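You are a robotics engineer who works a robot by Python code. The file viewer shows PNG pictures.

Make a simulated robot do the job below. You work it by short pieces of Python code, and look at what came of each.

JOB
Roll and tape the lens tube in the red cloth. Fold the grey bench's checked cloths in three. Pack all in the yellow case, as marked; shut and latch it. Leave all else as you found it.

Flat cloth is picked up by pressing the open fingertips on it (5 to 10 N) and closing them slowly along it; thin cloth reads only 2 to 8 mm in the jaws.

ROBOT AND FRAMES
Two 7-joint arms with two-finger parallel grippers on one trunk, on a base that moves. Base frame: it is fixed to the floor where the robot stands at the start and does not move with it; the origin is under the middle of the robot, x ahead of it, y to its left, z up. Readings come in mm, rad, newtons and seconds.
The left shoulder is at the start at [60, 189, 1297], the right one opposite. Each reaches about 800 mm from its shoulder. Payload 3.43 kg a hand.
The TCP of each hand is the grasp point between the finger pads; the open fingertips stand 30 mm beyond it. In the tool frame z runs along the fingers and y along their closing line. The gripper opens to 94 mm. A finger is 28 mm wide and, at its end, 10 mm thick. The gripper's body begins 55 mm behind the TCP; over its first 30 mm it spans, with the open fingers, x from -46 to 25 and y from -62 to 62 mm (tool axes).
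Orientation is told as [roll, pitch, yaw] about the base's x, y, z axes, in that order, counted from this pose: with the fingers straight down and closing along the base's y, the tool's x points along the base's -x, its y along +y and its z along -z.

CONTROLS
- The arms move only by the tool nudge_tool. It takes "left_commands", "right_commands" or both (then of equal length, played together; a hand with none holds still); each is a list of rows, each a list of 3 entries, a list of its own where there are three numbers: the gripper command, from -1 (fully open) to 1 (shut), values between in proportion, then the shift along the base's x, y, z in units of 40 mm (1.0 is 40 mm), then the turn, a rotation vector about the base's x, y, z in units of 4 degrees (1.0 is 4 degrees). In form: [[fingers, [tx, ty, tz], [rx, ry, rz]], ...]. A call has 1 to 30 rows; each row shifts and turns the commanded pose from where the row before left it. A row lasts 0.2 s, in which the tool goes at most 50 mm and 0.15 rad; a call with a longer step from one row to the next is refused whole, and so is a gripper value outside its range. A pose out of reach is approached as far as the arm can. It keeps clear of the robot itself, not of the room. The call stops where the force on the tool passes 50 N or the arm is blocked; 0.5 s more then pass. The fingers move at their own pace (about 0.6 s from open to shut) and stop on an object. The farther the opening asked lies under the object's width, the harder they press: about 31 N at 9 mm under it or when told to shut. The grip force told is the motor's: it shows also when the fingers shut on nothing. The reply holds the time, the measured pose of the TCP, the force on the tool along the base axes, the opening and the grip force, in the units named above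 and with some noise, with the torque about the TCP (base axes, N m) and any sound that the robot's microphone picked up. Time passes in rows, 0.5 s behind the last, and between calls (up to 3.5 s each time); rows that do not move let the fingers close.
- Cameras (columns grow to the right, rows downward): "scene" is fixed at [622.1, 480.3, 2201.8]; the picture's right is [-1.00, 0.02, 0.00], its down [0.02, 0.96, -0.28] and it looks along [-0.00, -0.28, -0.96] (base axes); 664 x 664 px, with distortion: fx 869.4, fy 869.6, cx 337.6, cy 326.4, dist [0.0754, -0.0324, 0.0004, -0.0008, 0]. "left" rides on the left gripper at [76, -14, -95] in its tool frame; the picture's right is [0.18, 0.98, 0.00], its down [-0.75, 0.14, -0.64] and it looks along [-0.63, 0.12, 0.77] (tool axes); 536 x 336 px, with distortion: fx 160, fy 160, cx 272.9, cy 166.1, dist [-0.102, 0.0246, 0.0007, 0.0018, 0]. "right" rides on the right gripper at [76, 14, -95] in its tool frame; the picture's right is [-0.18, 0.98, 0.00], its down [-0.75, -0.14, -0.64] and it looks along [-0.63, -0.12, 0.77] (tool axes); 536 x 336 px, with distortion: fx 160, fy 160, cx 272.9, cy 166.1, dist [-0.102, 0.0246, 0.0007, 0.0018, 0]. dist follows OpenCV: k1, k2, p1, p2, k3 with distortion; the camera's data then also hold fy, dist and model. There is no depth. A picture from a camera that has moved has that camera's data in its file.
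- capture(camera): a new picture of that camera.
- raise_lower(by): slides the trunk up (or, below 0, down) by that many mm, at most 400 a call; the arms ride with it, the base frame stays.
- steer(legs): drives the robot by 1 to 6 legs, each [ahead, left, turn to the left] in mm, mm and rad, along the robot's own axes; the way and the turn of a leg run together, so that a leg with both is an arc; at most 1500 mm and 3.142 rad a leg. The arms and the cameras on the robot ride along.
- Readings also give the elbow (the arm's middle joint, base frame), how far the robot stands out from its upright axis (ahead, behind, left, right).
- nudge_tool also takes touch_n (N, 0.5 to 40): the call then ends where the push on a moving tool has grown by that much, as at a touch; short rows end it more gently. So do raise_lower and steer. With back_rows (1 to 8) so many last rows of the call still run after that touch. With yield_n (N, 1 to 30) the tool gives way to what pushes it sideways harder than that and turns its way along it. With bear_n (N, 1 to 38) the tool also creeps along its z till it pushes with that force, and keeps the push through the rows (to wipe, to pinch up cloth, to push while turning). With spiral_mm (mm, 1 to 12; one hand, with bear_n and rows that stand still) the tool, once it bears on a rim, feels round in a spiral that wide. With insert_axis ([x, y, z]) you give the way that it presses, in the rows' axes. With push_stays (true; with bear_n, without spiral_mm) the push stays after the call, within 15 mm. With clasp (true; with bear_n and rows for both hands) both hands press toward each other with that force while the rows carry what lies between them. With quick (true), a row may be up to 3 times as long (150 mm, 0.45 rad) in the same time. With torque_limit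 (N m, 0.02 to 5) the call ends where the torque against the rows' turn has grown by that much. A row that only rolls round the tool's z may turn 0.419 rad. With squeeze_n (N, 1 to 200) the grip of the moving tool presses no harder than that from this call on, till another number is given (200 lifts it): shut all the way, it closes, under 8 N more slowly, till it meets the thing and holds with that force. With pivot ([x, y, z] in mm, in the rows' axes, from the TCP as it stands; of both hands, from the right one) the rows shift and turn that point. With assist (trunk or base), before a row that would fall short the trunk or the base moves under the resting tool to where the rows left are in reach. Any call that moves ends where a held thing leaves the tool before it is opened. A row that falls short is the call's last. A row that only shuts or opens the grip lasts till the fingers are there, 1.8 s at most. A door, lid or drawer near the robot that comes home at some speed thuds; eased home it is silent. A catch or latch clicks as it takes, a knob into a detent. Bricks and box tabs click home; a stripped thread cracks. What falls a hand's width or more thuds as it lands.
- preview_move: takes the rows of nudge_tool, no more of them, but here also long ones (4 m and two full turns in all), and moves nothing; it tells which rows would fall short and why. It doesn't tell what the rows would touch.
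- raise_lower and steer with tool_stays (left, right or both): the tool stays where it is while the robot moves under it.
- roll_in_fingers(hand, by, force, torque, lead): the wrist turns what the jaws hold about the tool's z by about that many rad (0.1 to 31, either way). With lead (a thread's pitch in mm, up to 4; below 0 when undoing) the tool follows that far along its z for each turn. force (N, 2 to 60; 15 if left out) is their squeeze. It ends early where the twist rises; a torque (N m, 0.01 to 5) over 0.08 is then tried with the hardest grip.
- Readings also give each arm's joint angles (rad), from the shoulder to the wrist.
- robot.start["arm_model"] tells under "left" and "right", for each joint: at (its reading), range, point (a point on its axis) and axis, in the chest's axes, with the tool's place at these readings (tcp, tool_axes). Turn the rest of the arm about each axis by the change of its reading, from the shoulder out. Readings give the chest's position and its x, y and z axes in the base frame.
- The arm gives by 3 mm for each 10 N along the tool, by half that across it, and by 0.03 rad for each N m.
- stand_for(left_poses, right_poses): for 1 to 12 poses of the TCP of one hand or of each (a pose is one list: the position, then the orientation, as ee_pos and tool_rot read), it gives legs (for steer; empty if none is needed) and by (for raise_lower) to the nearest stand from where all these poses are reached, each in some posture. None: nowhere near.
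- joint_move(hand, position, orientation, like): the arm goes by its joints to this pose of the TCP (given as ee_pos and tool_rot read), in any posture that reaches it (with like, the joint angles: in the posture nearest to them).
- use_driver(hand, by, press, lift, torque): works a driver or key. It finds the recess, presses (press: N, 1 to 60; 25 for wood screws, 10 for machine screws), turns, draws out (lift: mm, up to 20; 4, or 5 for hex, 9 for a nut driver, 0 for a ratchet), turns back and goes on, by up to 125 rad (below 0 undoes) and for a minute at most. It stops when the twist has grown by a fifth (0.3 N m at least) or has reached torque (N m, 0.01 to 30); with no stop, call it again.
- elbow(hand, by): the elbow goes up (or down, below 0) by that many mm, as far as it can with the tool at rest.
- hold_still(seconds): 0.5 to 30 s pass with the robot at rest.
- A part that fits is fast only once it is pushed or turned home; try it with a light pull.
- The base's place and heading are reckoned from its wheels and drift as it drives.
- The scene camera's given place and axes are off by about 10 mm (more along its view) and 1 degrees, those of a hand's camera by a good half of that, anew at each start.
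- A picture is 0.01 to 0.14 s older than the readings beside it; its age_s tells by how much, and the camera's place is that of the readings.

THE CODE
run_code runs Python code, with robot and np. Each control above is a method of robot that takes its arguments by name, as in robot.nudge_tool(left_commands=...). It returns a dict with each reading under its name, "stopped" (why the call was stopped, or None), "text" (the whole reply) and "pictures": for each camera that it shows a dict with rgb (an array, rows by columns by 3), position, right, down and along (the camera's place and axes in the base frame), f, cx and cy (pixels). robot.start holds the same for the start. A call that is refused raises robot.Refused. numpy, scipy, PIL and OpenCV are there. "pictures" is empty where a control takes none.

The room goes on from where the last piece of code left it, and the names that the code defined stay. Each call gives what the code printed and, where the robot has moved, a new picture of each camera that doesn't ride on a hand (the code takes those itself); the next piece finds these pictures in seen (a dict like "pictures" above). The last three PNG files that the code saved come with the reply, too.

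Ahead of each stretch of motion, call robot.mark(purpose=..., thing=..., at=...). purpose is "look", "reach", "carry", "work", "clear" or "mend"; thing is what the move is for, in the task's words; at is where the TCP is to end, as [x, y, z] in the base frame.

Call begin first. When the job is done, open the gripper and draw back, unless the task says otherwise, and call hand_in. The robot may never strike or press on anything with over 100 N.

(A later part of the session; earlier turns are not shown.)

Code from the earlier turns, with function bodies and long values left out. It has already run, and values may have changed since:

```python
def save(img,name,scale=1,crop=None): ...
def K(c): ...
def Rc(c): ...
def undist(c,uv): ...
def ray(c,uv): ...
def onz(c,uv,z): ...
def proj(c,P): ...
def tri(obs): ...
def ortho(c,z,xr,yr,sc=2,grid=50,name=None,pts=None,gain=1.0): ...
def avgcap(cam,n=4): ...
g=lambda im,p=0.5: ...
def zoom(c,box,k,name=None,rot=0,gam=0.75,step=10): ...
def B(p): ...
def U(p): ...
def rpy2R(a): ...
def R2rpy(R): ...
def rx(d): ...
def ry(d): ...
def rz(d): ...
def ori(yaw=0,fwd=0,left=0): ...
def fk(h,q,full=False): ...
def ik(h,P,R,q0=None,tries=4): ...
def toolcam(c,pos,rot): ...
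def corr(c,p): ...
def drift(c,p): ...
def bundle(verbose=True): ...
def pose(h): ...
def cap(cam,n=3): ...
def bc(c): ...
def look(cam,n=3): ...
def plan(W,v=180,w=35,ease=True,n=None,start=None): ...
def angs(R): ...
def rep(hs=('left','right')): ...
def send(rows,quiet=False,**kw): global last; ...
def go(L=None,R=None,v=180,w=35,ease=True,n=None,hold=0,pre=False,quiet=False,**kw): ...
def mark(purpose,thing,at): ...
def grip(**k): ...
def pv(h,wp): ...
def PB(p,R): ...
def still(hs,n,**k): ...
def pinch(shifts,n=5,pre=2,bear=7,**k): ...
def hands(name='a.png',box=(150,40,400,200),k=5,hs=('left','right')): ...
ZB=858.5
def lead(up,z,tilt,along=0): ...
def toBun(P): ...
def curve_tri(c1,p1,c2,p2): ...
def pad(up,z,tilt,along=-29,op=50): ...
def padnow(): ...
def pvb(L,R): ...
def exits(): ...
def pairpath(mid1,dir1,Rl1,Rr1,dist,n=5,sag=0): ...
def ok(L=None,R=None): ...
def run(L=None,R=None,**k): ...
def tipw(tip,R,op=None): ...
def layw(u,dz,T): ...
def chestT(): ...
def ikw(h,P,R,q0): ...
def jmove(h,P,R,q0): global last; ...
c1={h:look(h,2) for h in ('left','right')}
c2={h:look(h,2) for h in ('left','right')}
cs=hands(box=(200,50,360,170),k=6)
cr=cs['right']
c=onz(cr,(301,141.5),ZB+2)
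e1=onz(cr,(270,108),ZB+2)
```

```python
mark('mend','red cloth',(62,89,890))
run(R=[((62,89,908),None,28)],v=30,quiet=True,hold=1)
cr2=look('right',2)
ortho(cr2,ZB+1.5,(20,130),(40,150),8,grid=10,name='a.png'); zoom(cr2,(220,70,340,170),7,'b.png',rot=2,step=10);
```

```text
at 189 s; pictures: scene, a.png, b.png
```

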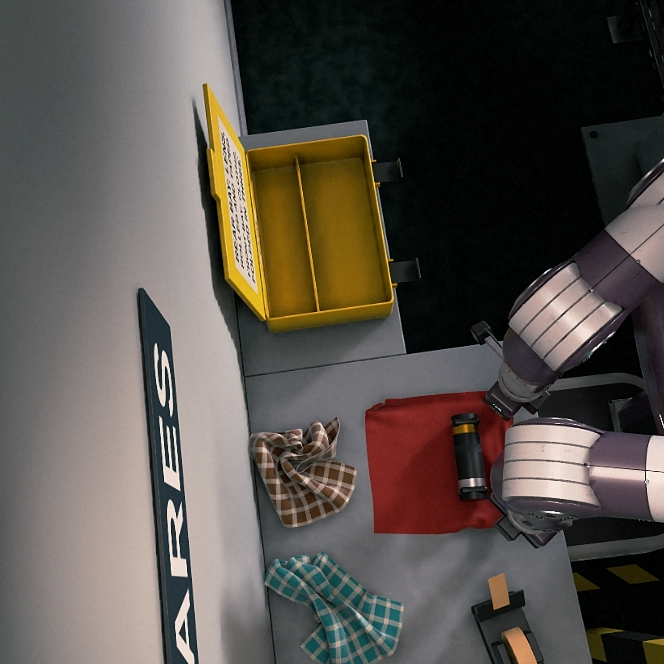

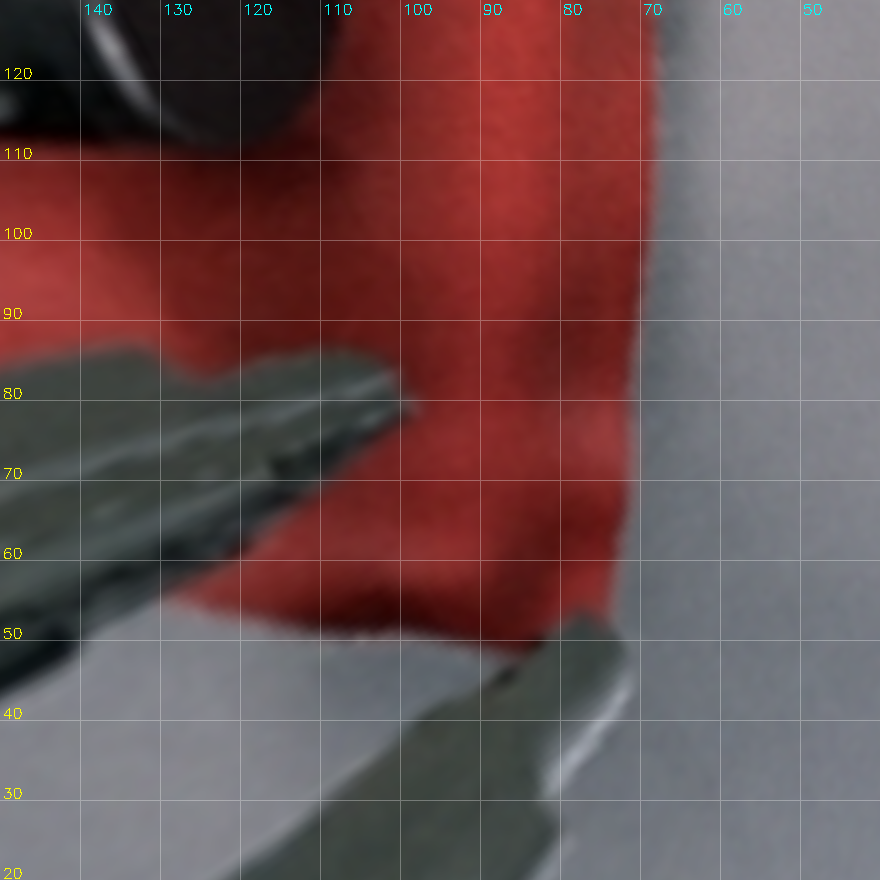

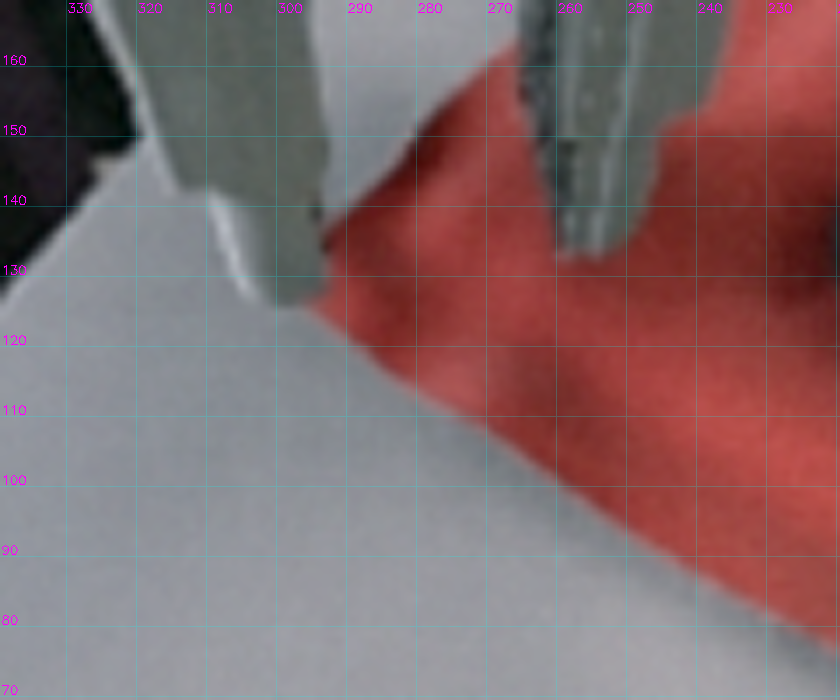

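```python
run(R=[((59.3,87,901),None,23),((59.3,87,892),)],v=45,quiet=True)
still(['right'],3,bear_n=7,quiet=True)
c1=look('right',2)
pinch({'right':(0,0,0)},n=4,pre=1)
c2=look('right',2)
save(np.hstack([zoom(c,(220,70,340,170),6,rot=2,step=50) for c in (c1,c2)]),'a.png')
```

```text
right p [ 59.4  88.  890.2] yaw/fwd/left [1.299e+02 2.000e-01 1.000e-01] F [0.3 1.2 7. ] open 1.1 grip 29.9
t 193.2 stopped: None [] [('left_mean force', [0.61, -1.37, 0.19]), ('right_mean force', [0.65, 1.53, 7.1]), ("right joints allow a turn about the tool's z of", [4.712, -1.222])]
at 193 s; pictures: scene, a.png
```

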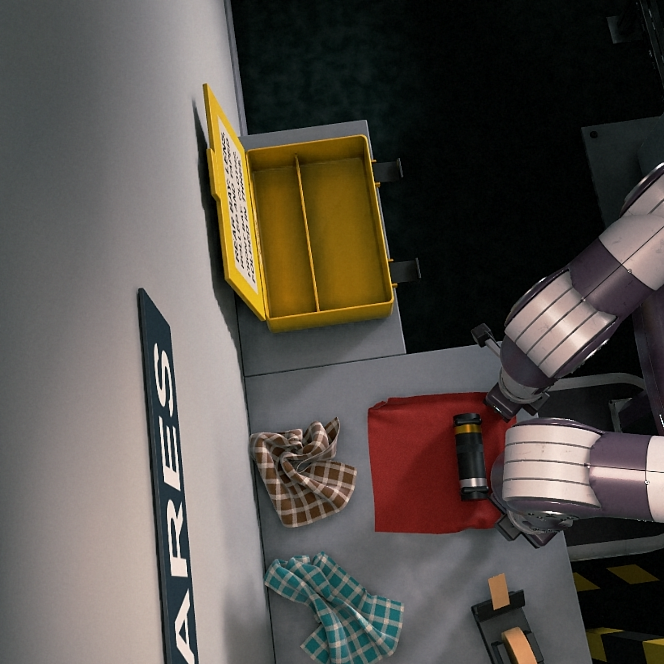

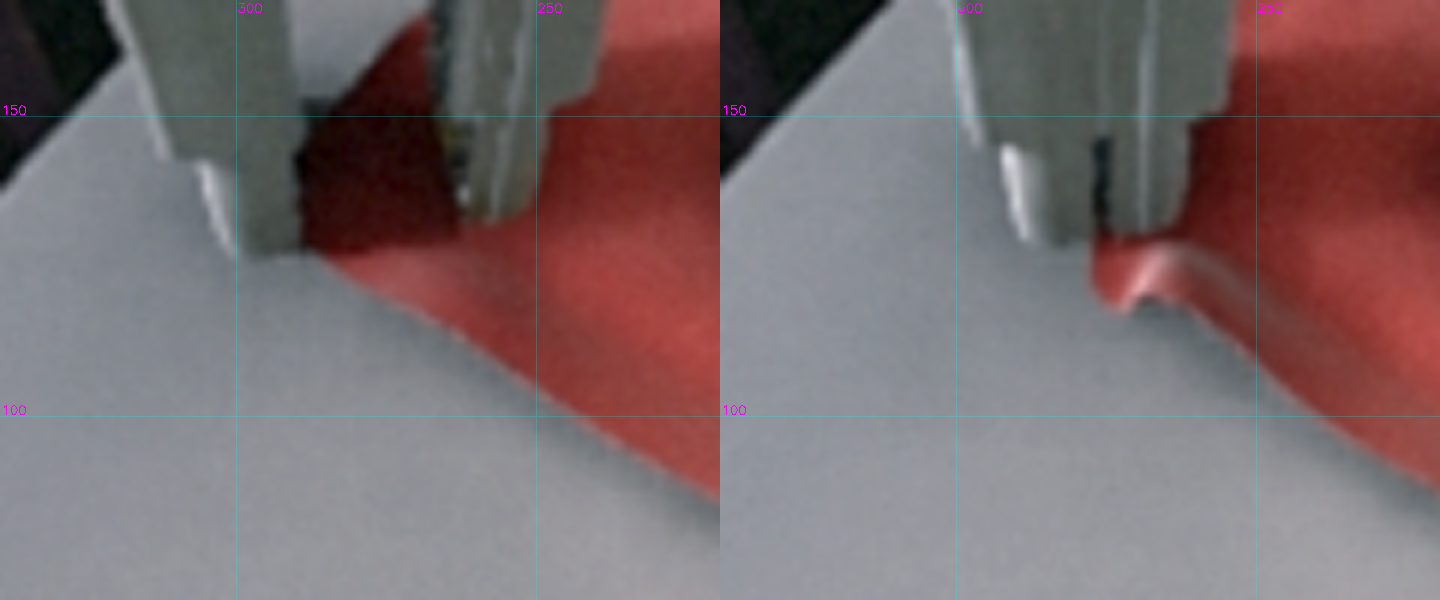

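```python
arc=[(-52,24),(-36,38),(-22,44)]
for a in (120,102,84,66,50):
    arc.append((17.7+(138-a)/90*8+56*np.cos(np.radians(a)),5.3+56*np.sin(np.radians(a))))
arc.append((66,42)); print(np.round(arc))
Lw=[((137.8+x,264.3-0.06*(x+55),ZB+z+30),) for x,z in arc]
Rw=[((129+x,88.6-0.06*(x+65),ZB+z+30),) for x,z in arc]
mark('work','lens tube',Rw[-1][0])
run(Lw,Rw,v=55)
Sx=look('scene'); ortho(Sx,ZB+23,(60,320),(30,320),3,grid=20,gain=1.5,name='b.png');
cs=hands(box=(130,20,430,200),k=4)
```

```text
[[-52.  24.]
 [-36.  38.]
 [-22.  44.]
 [ -9.  54.]
 [  9.  60.]
 [ 28.  61.]
 [ 47.  56.]
 [ 62.  48.]
 [ 66.  42.]]
left p [203.7 255.8 930.2] yaw/fwd/left [34.9 -0.1  0.1] F [ 0.1 -1.   0.8] open 1.6 grip 30.4
right p [194.2  79.7 928. ] yaw/fwd/left [ 1.298e+02 -1.000e-01  3.000e-01] F [0.3 0.9 0.3] open 0.9 grip 29.3
t 197.0 stopped: None [] [("right joints allow a turn about the tool's z of", [4.887, -1.047]), ("left joints allow a turn about the tool's z of", [3.84, -2.269])]
at 199 s; pictures: scene, b.png, a.png
```

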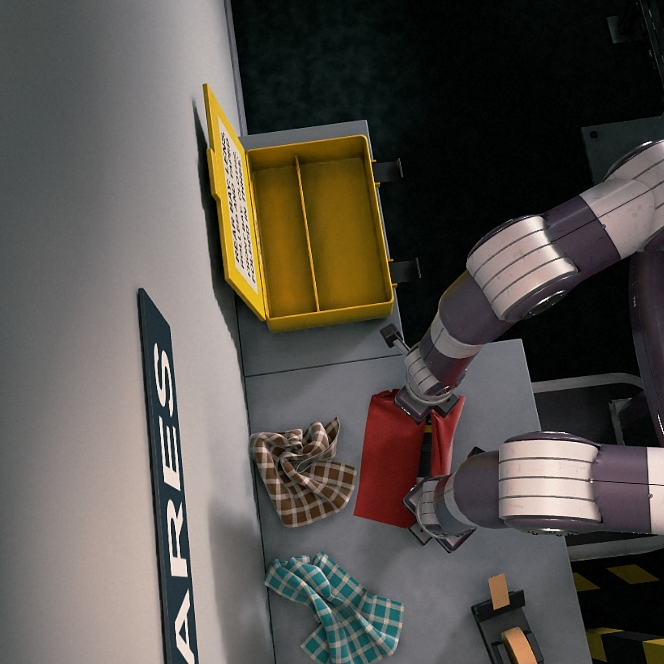

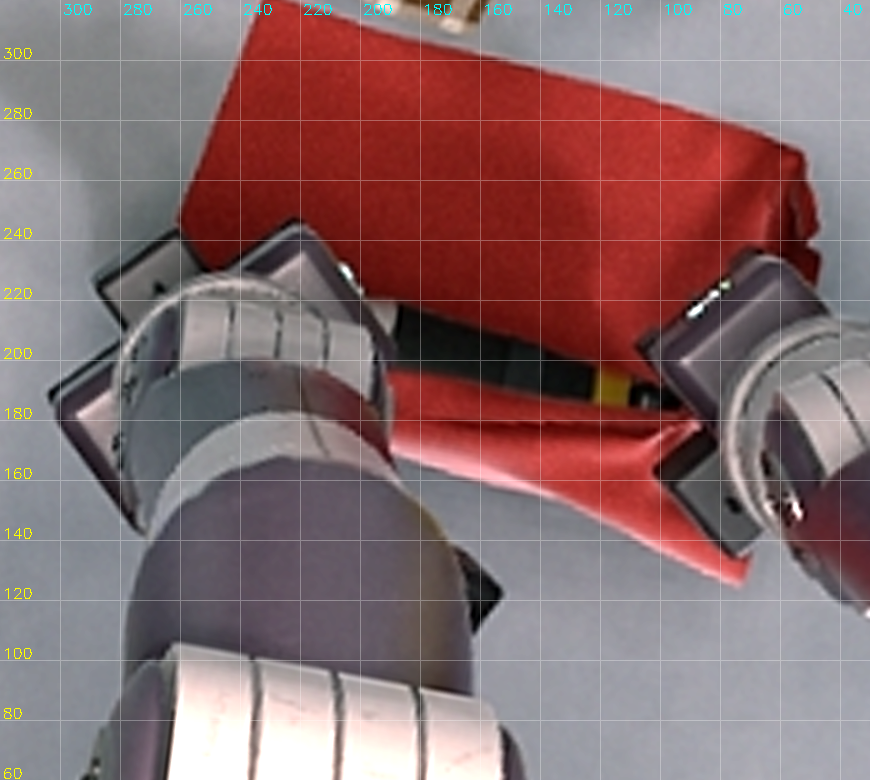

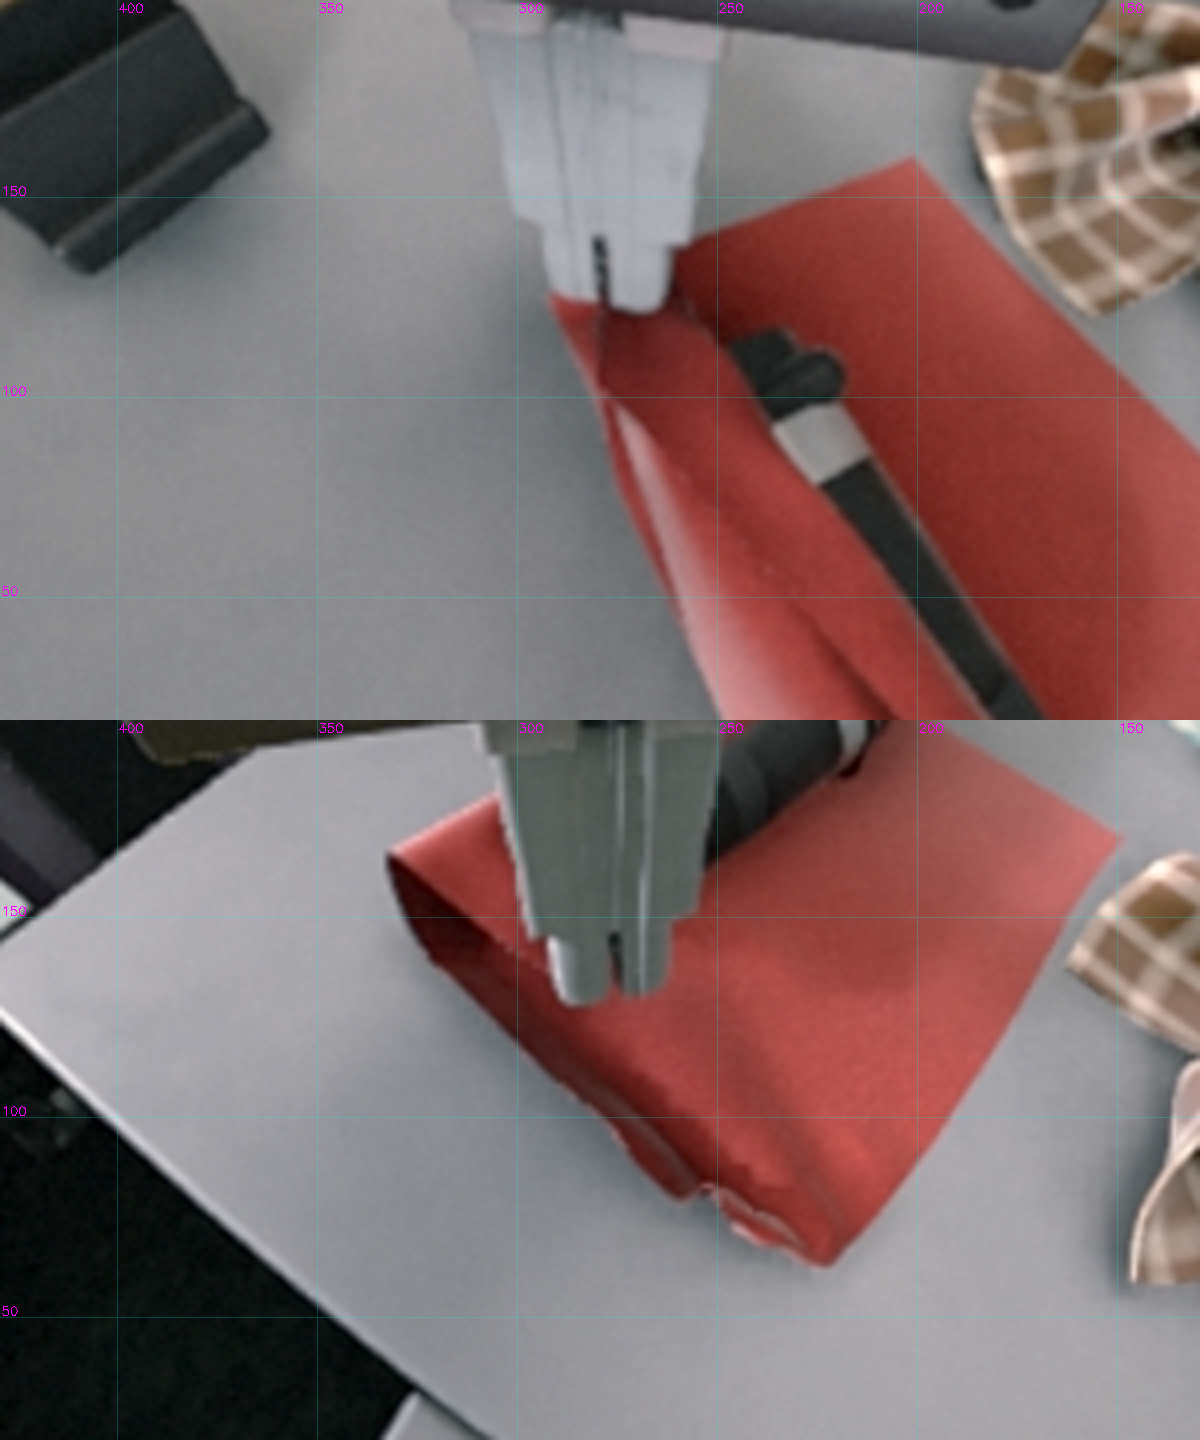

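```python
mark('work','red cloth',(198,80,929))
run([((210,255,933),ori(78)),((224,252,931),ori(118))],[((195,82,931),ori(88)),((198,80,929),ori(48))],v=50,w=40)
Sx=look('scene'); ortho(Sx,ZB+43,(60,340),(30,320),3,grid=20,gain=1.5,name='b.png');
cs=hands(box=(130,0,430,200),k=4)
```

```text
left p [224.5 252.8 931.1] yaw/fwd/left [ 1.179e+02 -1.000e-01  2.000e-01] F [ 0.7 -0.5  0.1] open 1.6 grip 31.3
right p [198.1  80.1 929.3] yaw/fwd/left [48.2 -0.5 -0.4] F [-0.   0.6  0.2] open 0.7 grip 29.5
t 202.2 stopped: None [] [("right joints allow a turn about the tool's z of", [3.491, -2.443]), ("left joints allow a turn about the tool's z of", [5.236, -0.698])]
at 202 s; pictures: scene, b.png, a.png
```

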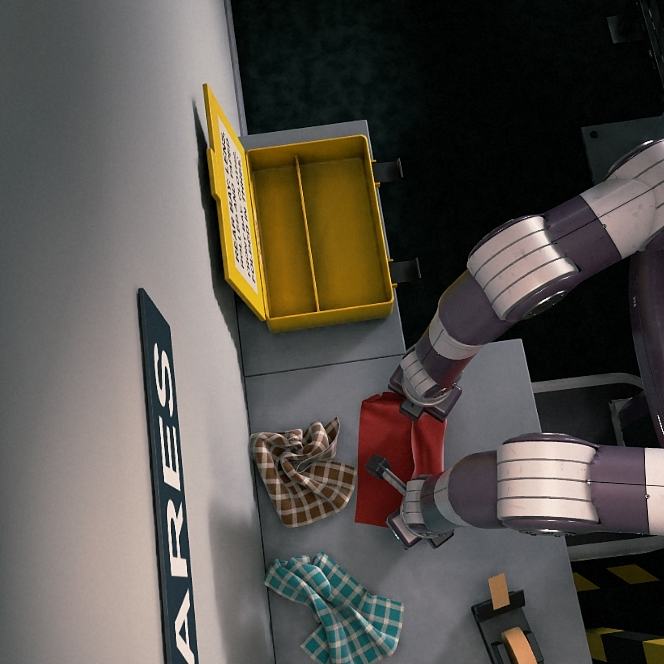

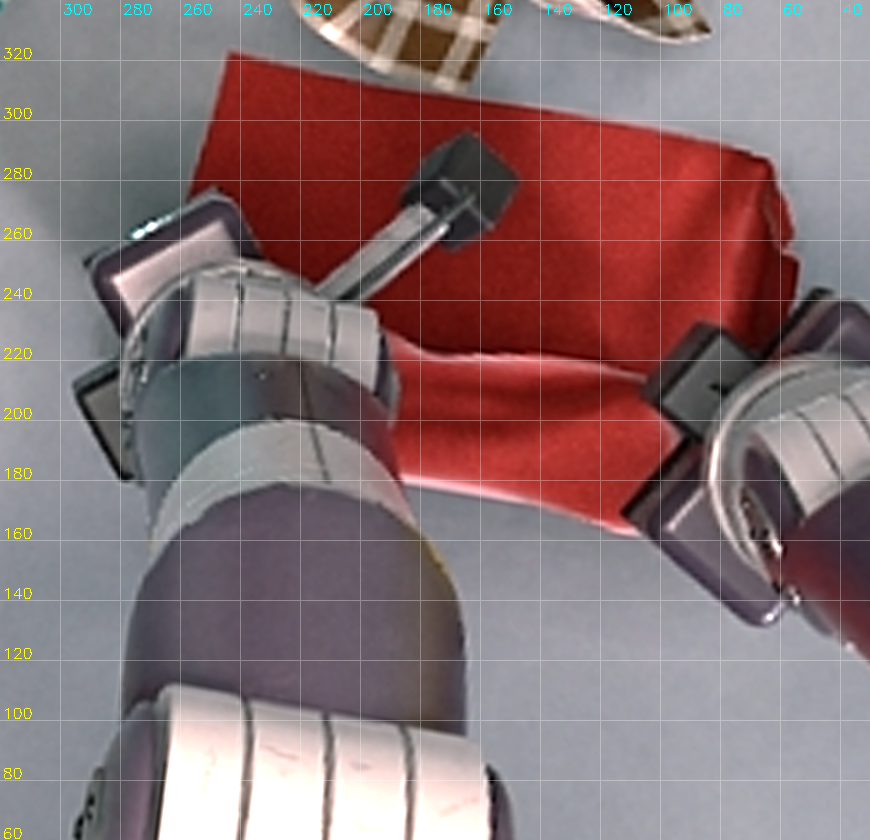

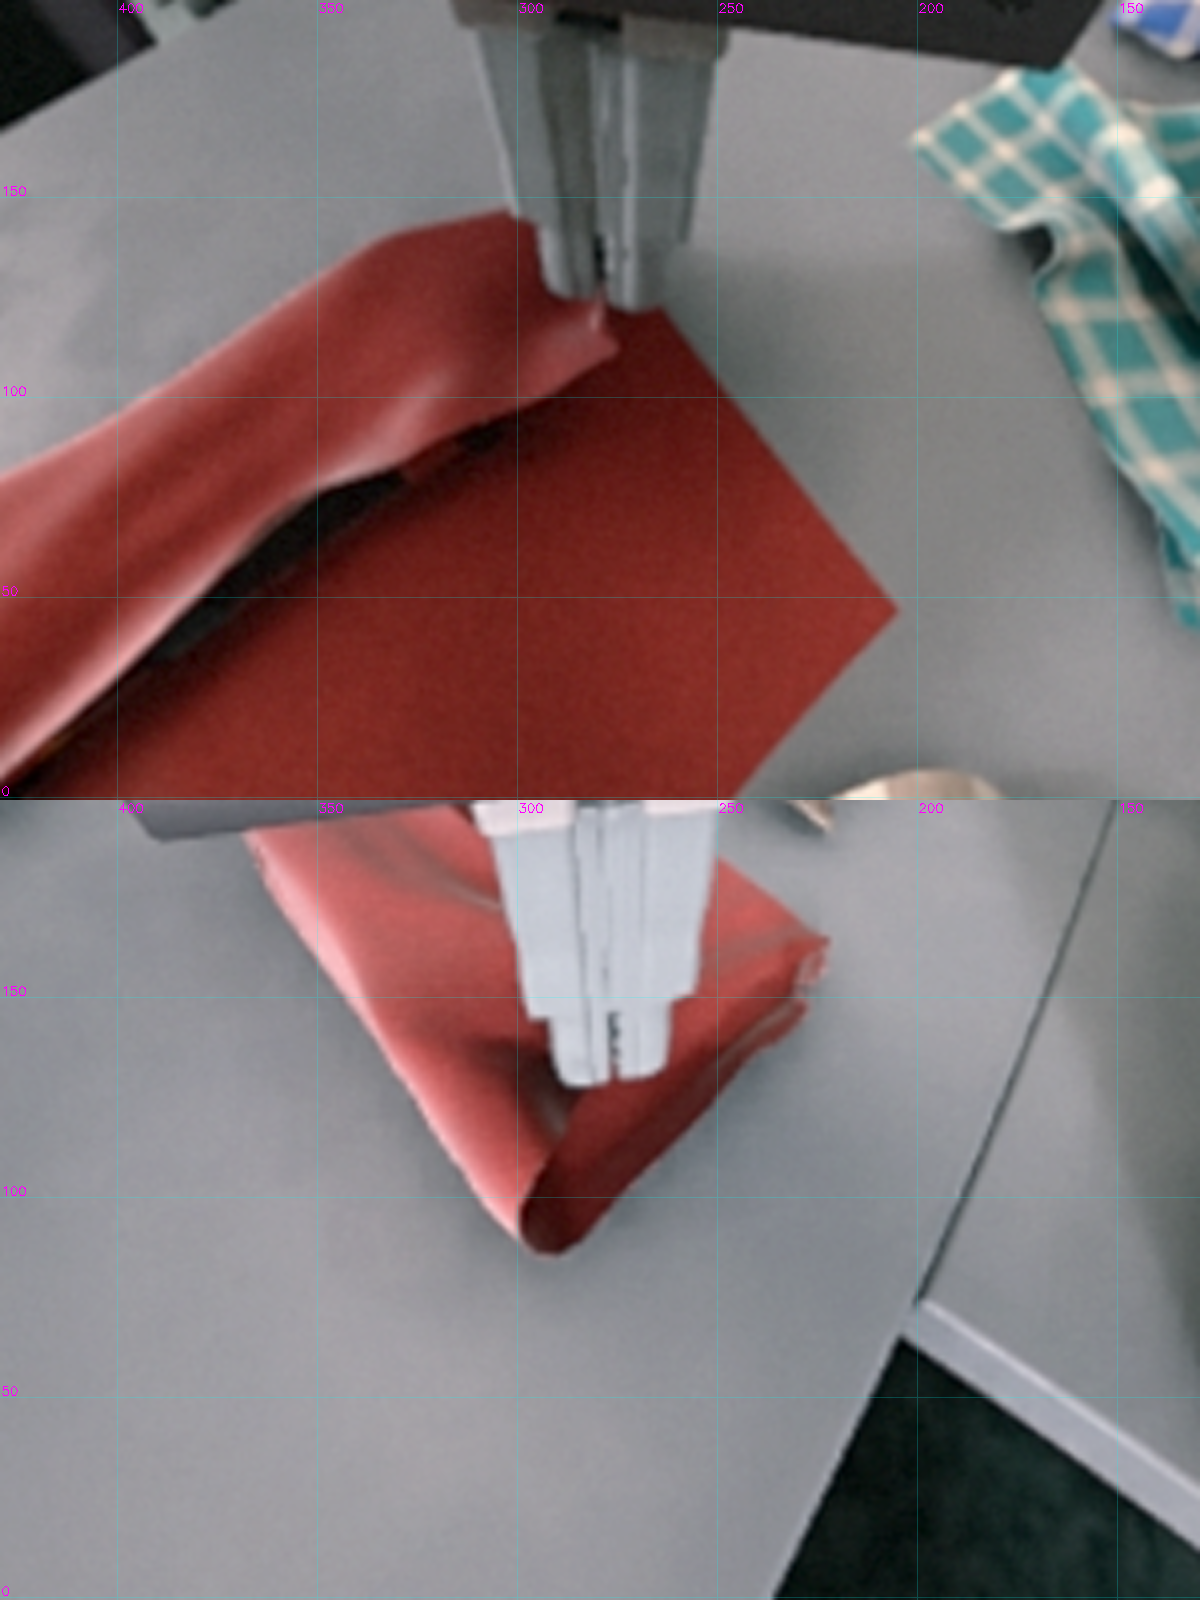

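```python
mark('clear','red cloth',(200,78,960))
run([((223,253,921),),((223,254,920),None,18),((228,258,962),None,23)],[((197,80,919),),((197,79,918),None,18),((200,75,962),None,23)],v=[30,5,80])
Sx=look('scene'); ortho(Sx,ZB+1,(100,360),(20,320),3,grid=20,gain=1.5,name='b.png');
cs=hands(box=(130,0,430,200),k=4)
```

```text
left p [228.  257.8 961.3] yaw/fwd/left [1.181e+02 3.000e-01 1.000e-01] F [0.8 0.2 0.4] open 22.3 grip 0.1
right p [200.3  75.7 961.6] yaw/fwd/left [48.4 -0.4 -0.2] F [ 0.6 -0.1 -0.5] open 22.3 grip 0.1
t 205.2 stopped: None [] [("right joints allow a turn about the tool's z of", [3.491, -2.443]), ("left joints allow a turn about the tool's z of", [5.236, -0.698])]
at 205 s; pictures: scene, b.png, a.png
```

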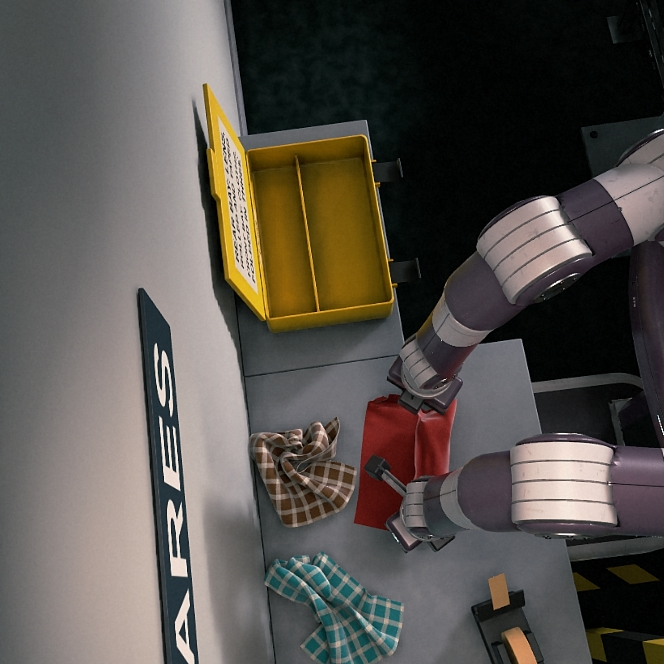

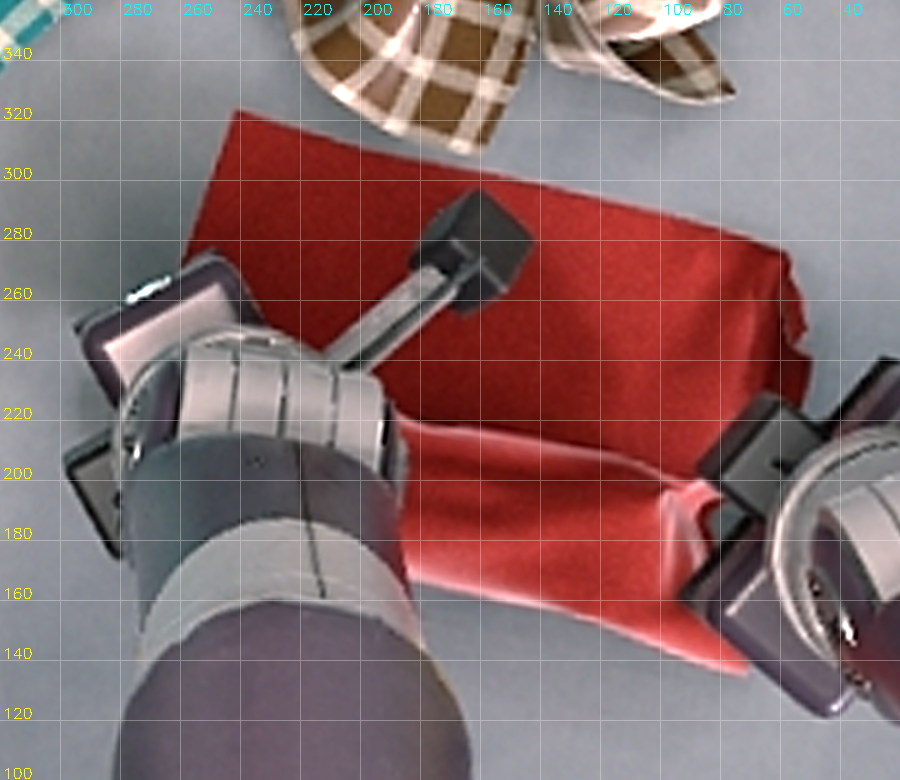

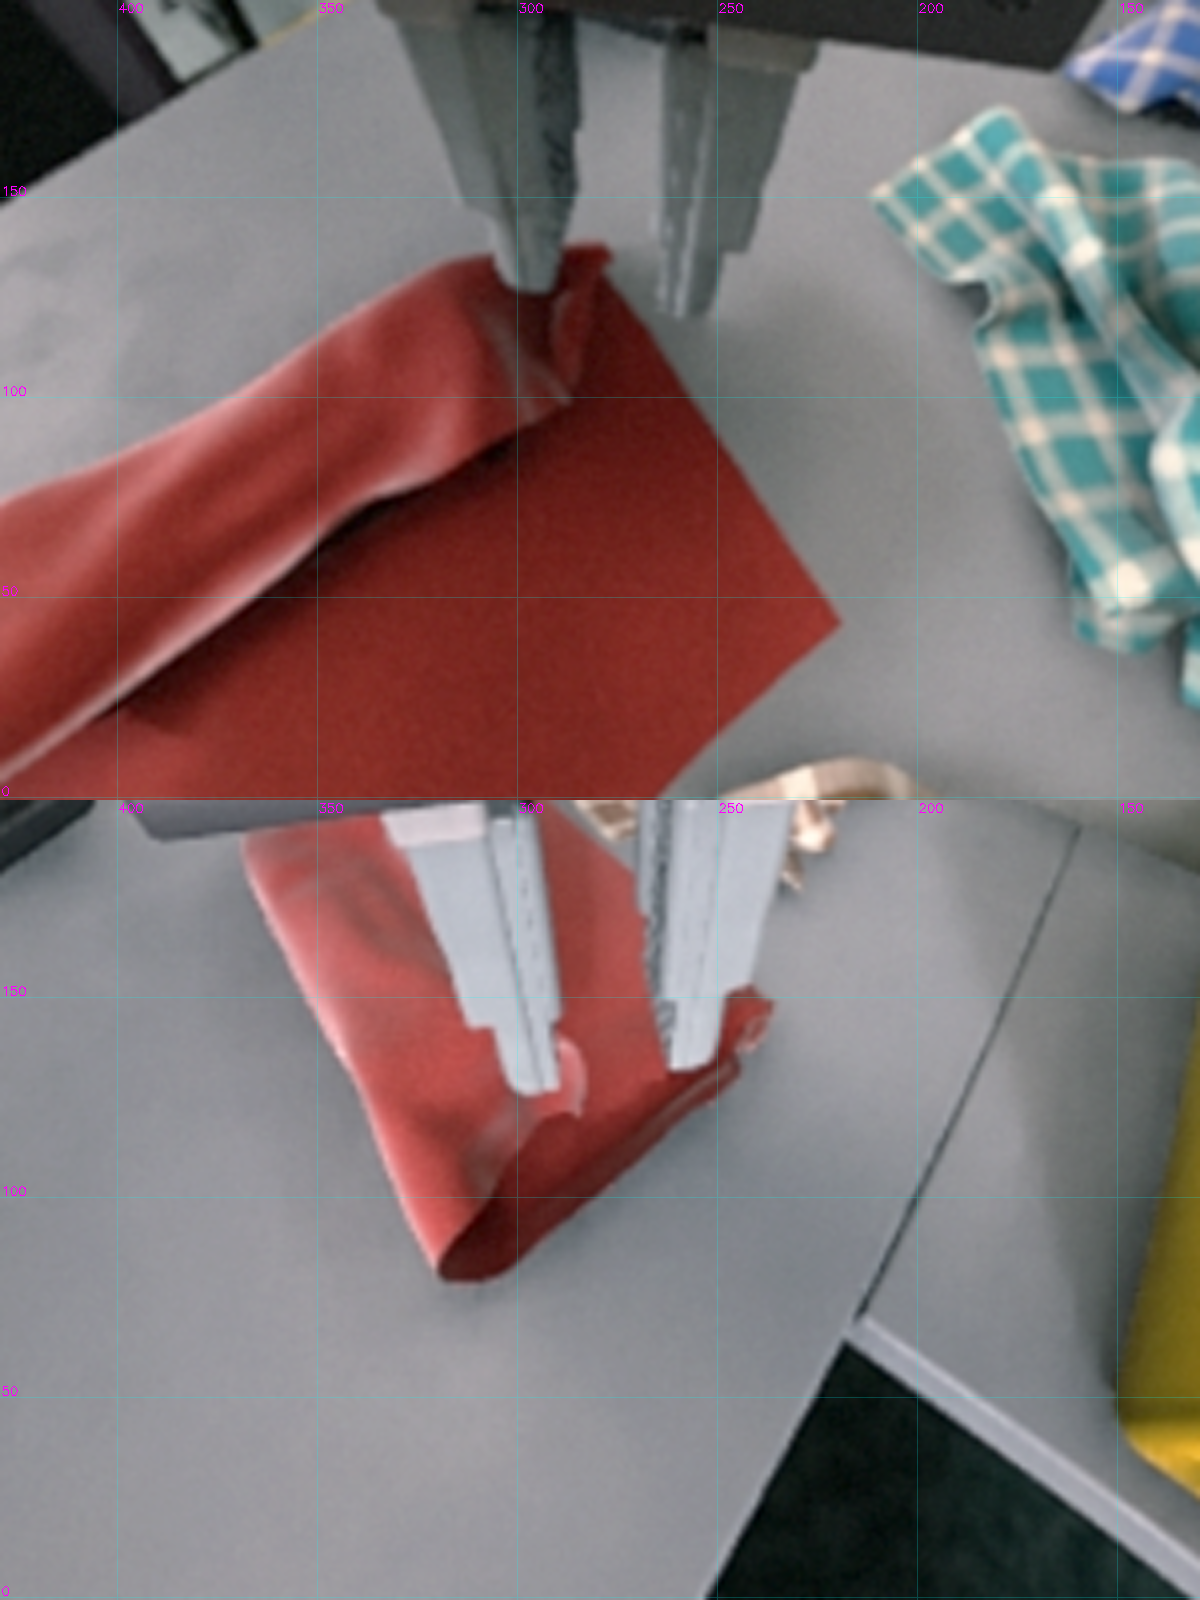

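```python
mark('reach','red cloth',(270,72,915))
run([((290,238,950),),((308,233,916),ori(118),22)],[((255,72,950),ori(36)),((270,72,916),ori(31),30)],v=110)
cr=look('right'); cl=look('left')
save(np.hstack([ortho(cl,ZB+1.5,(270,360),(190,280),8,grid=10),ortho(cr,ZB+1.5,(220,310),(30,120),8,grid=10)]),'a.png')
zoom(cr,(210,60,340,180),8,'b.png',rot=2,step=10);
```

```text
left p [308.3 233.  916.6] yaw/fwd/left [ 1.182e+02 -1.000e-01  2.000e-01] F [ 1.2 -0.2  0.1] open 22.3 grip 0.0
right p [270.3  72.4 916.6] yaw/fwd/left [31.   0.  -0.2] F [0.6 0.1 0.1] open 28.8 grip 0.0
t 207.0 stopped: None [] [("right joints allow a turn about the tool's z of", [3.142, -2.618]), ("left joints allow a turn about the tool's z of", [5.236, -0.698])]
at 207 s; pictures: scene, a.png, b.png
```

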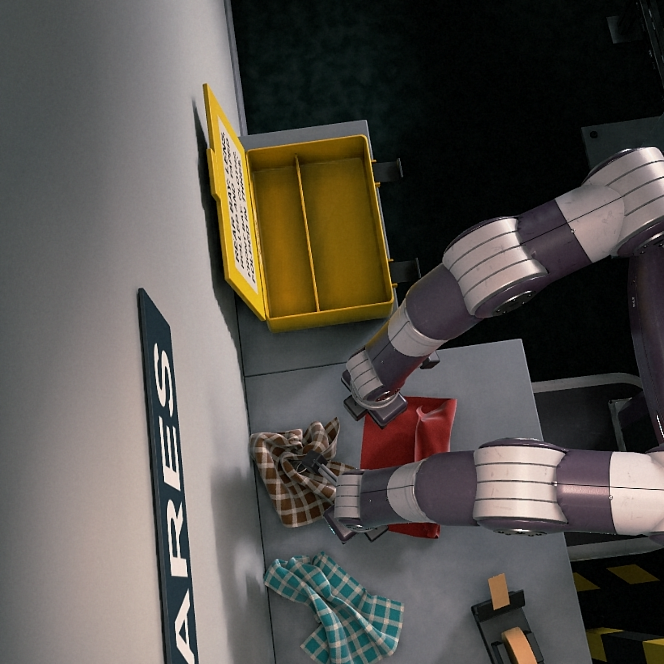

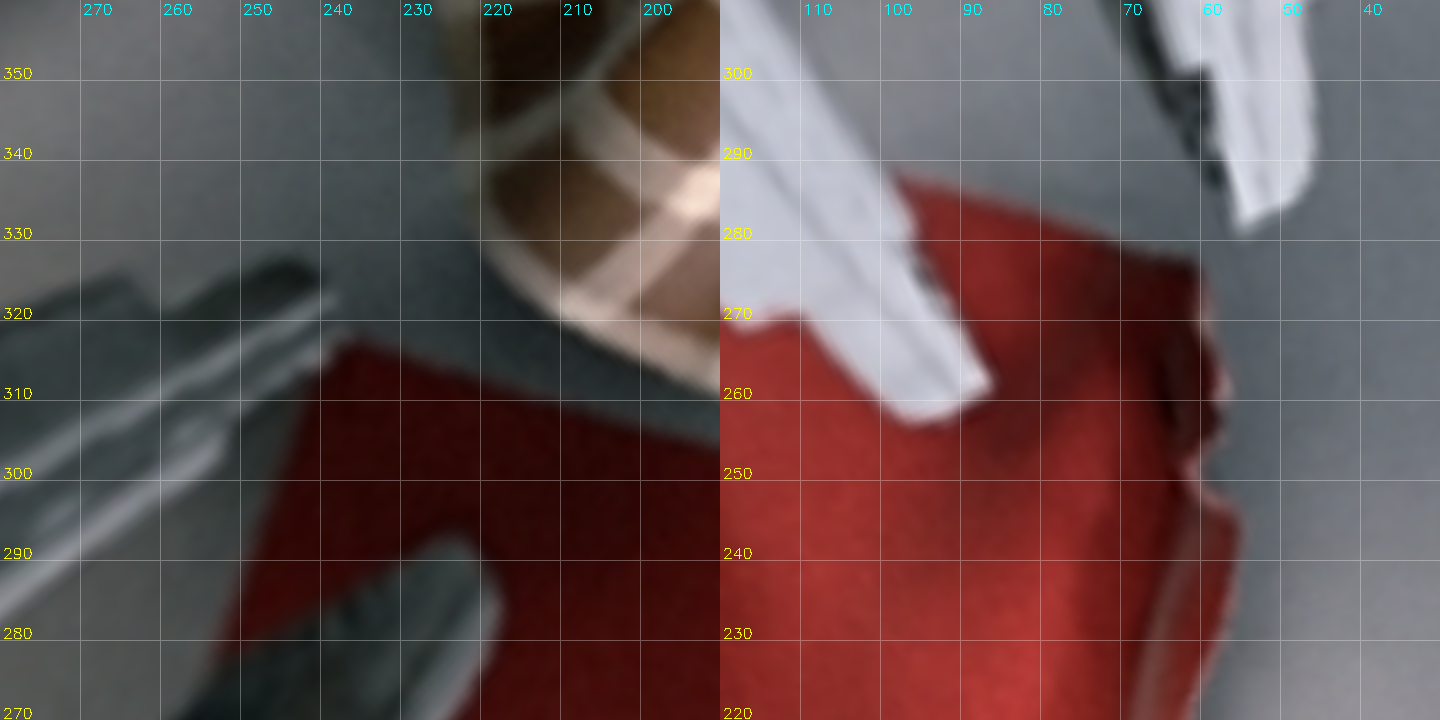

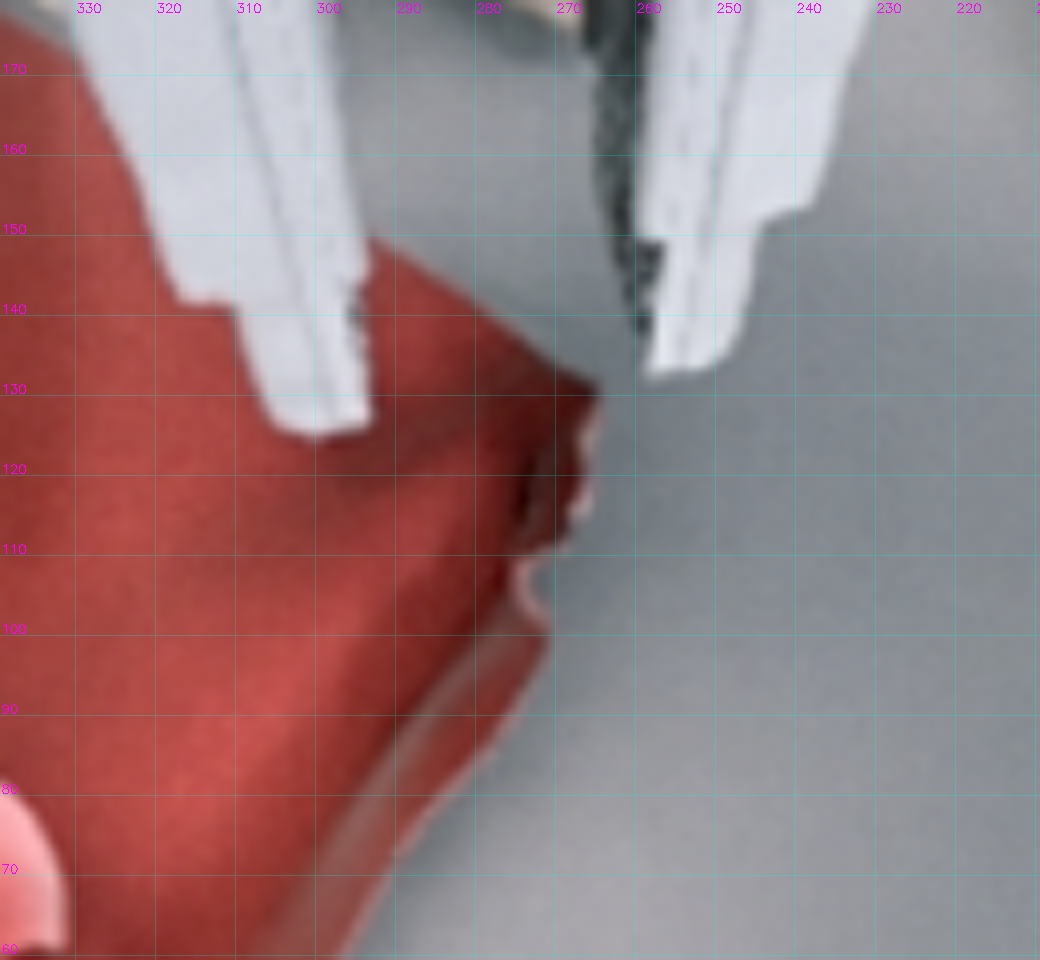

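```python
rep()
import inspect
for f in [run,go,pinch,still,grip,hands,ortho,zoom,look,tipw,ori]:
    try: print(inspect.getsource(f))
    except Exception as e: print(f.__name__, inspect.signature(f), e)
cs=look('scene',3)
ortho(cs,ZB,(100,400),(0,320),3,grid=20,name='o.png')
hands((120,40,440,300),3,['left','right'])
```

```text
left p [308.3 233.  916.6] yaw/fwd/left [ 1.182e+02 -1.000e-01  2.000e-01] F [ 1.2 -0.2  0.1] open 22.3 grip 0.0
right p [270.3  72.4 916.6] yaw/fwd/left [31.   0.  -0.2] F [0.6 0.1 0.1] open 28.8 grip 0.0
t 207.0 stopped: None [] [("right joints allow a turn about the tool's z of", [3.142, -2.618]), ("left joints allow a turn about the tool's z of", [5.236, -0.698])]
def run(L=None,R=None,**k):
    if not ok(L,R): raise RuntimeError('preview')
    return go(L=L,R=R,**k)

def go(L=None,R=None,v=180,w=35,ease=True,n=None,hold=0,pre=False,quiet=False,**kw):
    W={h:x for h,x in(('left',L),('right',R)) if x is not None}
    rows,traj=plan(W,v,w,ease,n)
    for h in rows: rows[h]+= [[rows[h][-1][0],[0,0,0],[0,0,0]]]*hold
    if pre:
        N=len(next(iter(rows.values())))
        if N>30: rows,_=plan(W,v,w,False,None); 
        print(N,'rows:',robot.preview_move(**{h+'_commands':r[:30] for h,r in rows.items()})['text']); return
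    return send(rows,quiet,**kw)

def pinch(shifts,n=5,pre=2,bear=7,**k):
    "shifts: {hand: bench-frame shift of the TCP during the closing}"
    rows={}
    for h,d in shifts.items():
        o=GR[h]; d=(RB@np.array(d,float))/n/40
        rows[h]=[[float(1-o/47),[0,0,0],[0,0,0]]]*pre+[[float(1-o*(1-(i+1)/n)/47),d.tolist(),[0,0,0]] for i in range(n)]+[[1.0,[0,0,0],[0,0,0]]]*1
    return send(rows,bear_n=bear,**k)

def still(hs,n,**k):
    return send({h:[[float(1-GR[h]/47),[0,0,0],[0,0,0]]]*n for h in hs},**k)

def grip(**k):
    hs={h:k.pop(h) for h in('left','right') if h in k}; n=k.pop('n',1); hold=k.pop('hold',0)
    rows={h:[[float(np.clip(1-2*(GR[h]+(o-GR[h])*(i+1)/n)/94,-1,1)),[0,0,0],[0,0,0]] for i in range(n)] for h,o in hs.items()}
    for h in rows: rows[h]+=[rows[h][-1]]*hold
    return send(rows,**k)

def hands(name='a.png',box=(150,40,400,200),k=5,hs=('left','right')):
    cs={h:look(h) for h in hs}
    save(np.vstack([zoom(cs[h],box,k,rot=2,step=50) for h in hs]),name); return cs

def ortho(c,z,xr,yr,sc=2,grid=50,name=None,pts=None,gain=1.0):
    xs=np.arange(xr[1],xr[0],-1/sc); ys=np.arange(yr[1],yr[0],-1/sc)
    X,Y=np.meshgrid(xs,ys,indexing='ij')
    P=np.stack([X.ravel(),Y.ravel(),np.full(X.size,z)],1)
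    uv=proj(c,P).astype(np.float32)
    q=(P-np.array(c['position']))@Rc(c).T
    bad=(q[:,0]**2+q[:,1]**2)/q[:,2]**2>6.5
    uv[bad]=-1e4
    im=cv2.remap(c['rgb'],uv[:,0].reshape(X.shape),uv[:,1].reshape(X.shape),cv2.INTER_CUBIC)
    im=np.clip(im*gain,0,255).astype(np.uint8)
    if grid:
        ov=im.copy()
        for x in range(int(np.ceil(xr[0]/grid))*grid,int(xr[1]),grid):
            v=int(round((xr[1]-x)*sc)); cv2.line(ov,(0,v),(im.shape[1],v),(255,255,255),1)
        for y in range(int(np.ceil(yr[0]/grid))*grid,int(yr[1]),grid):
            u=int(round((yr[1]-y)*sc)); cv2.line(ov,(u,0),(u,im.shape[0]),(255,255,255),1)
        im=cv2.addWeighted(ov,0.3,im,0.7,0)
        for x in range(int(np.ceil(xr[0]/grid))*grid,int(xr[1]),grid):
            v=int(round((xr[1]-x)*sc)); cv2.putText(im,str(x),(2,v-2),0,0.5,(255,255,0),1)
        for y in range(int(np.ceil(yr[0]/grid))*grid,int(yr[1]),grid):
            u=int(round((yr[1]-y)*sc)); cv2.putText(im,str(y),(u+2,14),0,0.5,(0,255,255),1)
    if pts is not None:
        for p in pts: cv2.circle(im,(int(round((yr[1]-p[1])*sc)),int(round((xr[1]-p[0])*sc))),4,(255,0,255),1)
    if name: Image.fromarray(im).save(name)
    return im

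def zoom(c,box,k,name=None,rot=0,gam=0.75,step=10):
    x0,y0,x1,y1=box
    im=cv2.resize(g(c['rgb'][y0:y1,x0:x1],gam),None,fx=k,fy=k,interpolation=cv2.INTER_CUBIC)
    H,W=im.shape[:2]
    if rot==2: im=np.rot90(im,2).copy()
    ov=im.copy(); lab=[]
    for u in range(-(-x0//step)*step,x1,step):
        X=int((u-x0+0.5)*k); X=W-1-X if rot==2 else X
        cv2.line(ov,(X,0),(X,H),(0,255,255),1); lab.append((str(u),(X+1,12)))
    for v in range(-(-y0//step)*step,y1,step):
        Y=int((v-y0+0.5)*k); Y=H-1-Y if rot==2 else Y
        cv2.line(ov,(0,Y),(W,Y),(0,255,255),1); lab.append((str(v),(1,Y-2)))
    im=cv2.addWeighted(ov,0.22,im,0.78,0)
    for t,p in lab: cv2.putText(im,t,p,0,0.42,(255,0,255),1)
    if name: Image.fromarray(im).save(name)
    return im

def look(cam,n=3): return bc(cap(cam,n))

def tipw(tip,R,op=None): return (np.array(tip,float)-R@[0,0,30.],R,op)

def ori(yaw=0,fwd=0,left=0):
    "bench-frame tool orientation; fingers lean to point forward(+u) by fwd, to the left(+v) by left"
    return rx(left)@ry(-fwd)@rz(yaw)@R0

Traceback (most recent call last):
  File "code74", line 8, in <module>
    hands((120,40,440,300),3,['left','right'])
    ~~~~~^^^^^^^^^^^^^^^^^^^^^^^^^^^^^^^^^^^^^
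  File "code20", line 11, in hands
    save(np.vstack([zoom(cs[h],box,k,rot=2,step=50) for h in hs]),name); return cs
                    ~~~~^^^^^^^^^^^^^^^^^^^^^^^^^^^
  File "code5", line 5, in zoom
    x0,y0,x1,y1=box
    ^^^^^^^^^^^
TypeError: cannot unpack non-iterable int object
at 207 s; pictures: o.png
```

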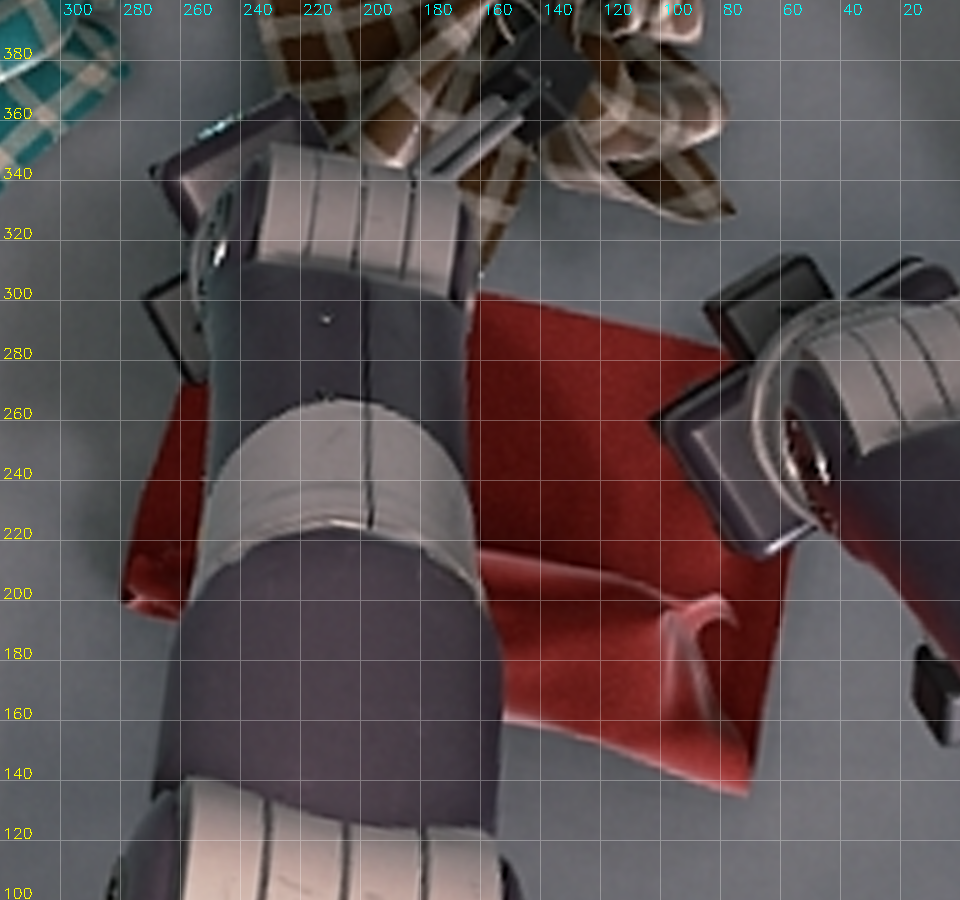

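```python
cl=look('left'); cr=look('right')
save(np.vstack([zoom(cl,(0,0,536,336),2,rot=2,step=50),zoom(cr,(0,0,536,336),2,rot=2,step=50)]),'a.png')
a=ortho(cl,ZB+1,(180,360),(130,310),4,grid=20,gain=1.3); b=ortho(cr,ZB+1,(150,330),(10,190),4,grid=20,gain=1.3)
save(np.hstack([a,b]),'b.png')
```

```text
at 207 s; pictures: a.png, b.png
```

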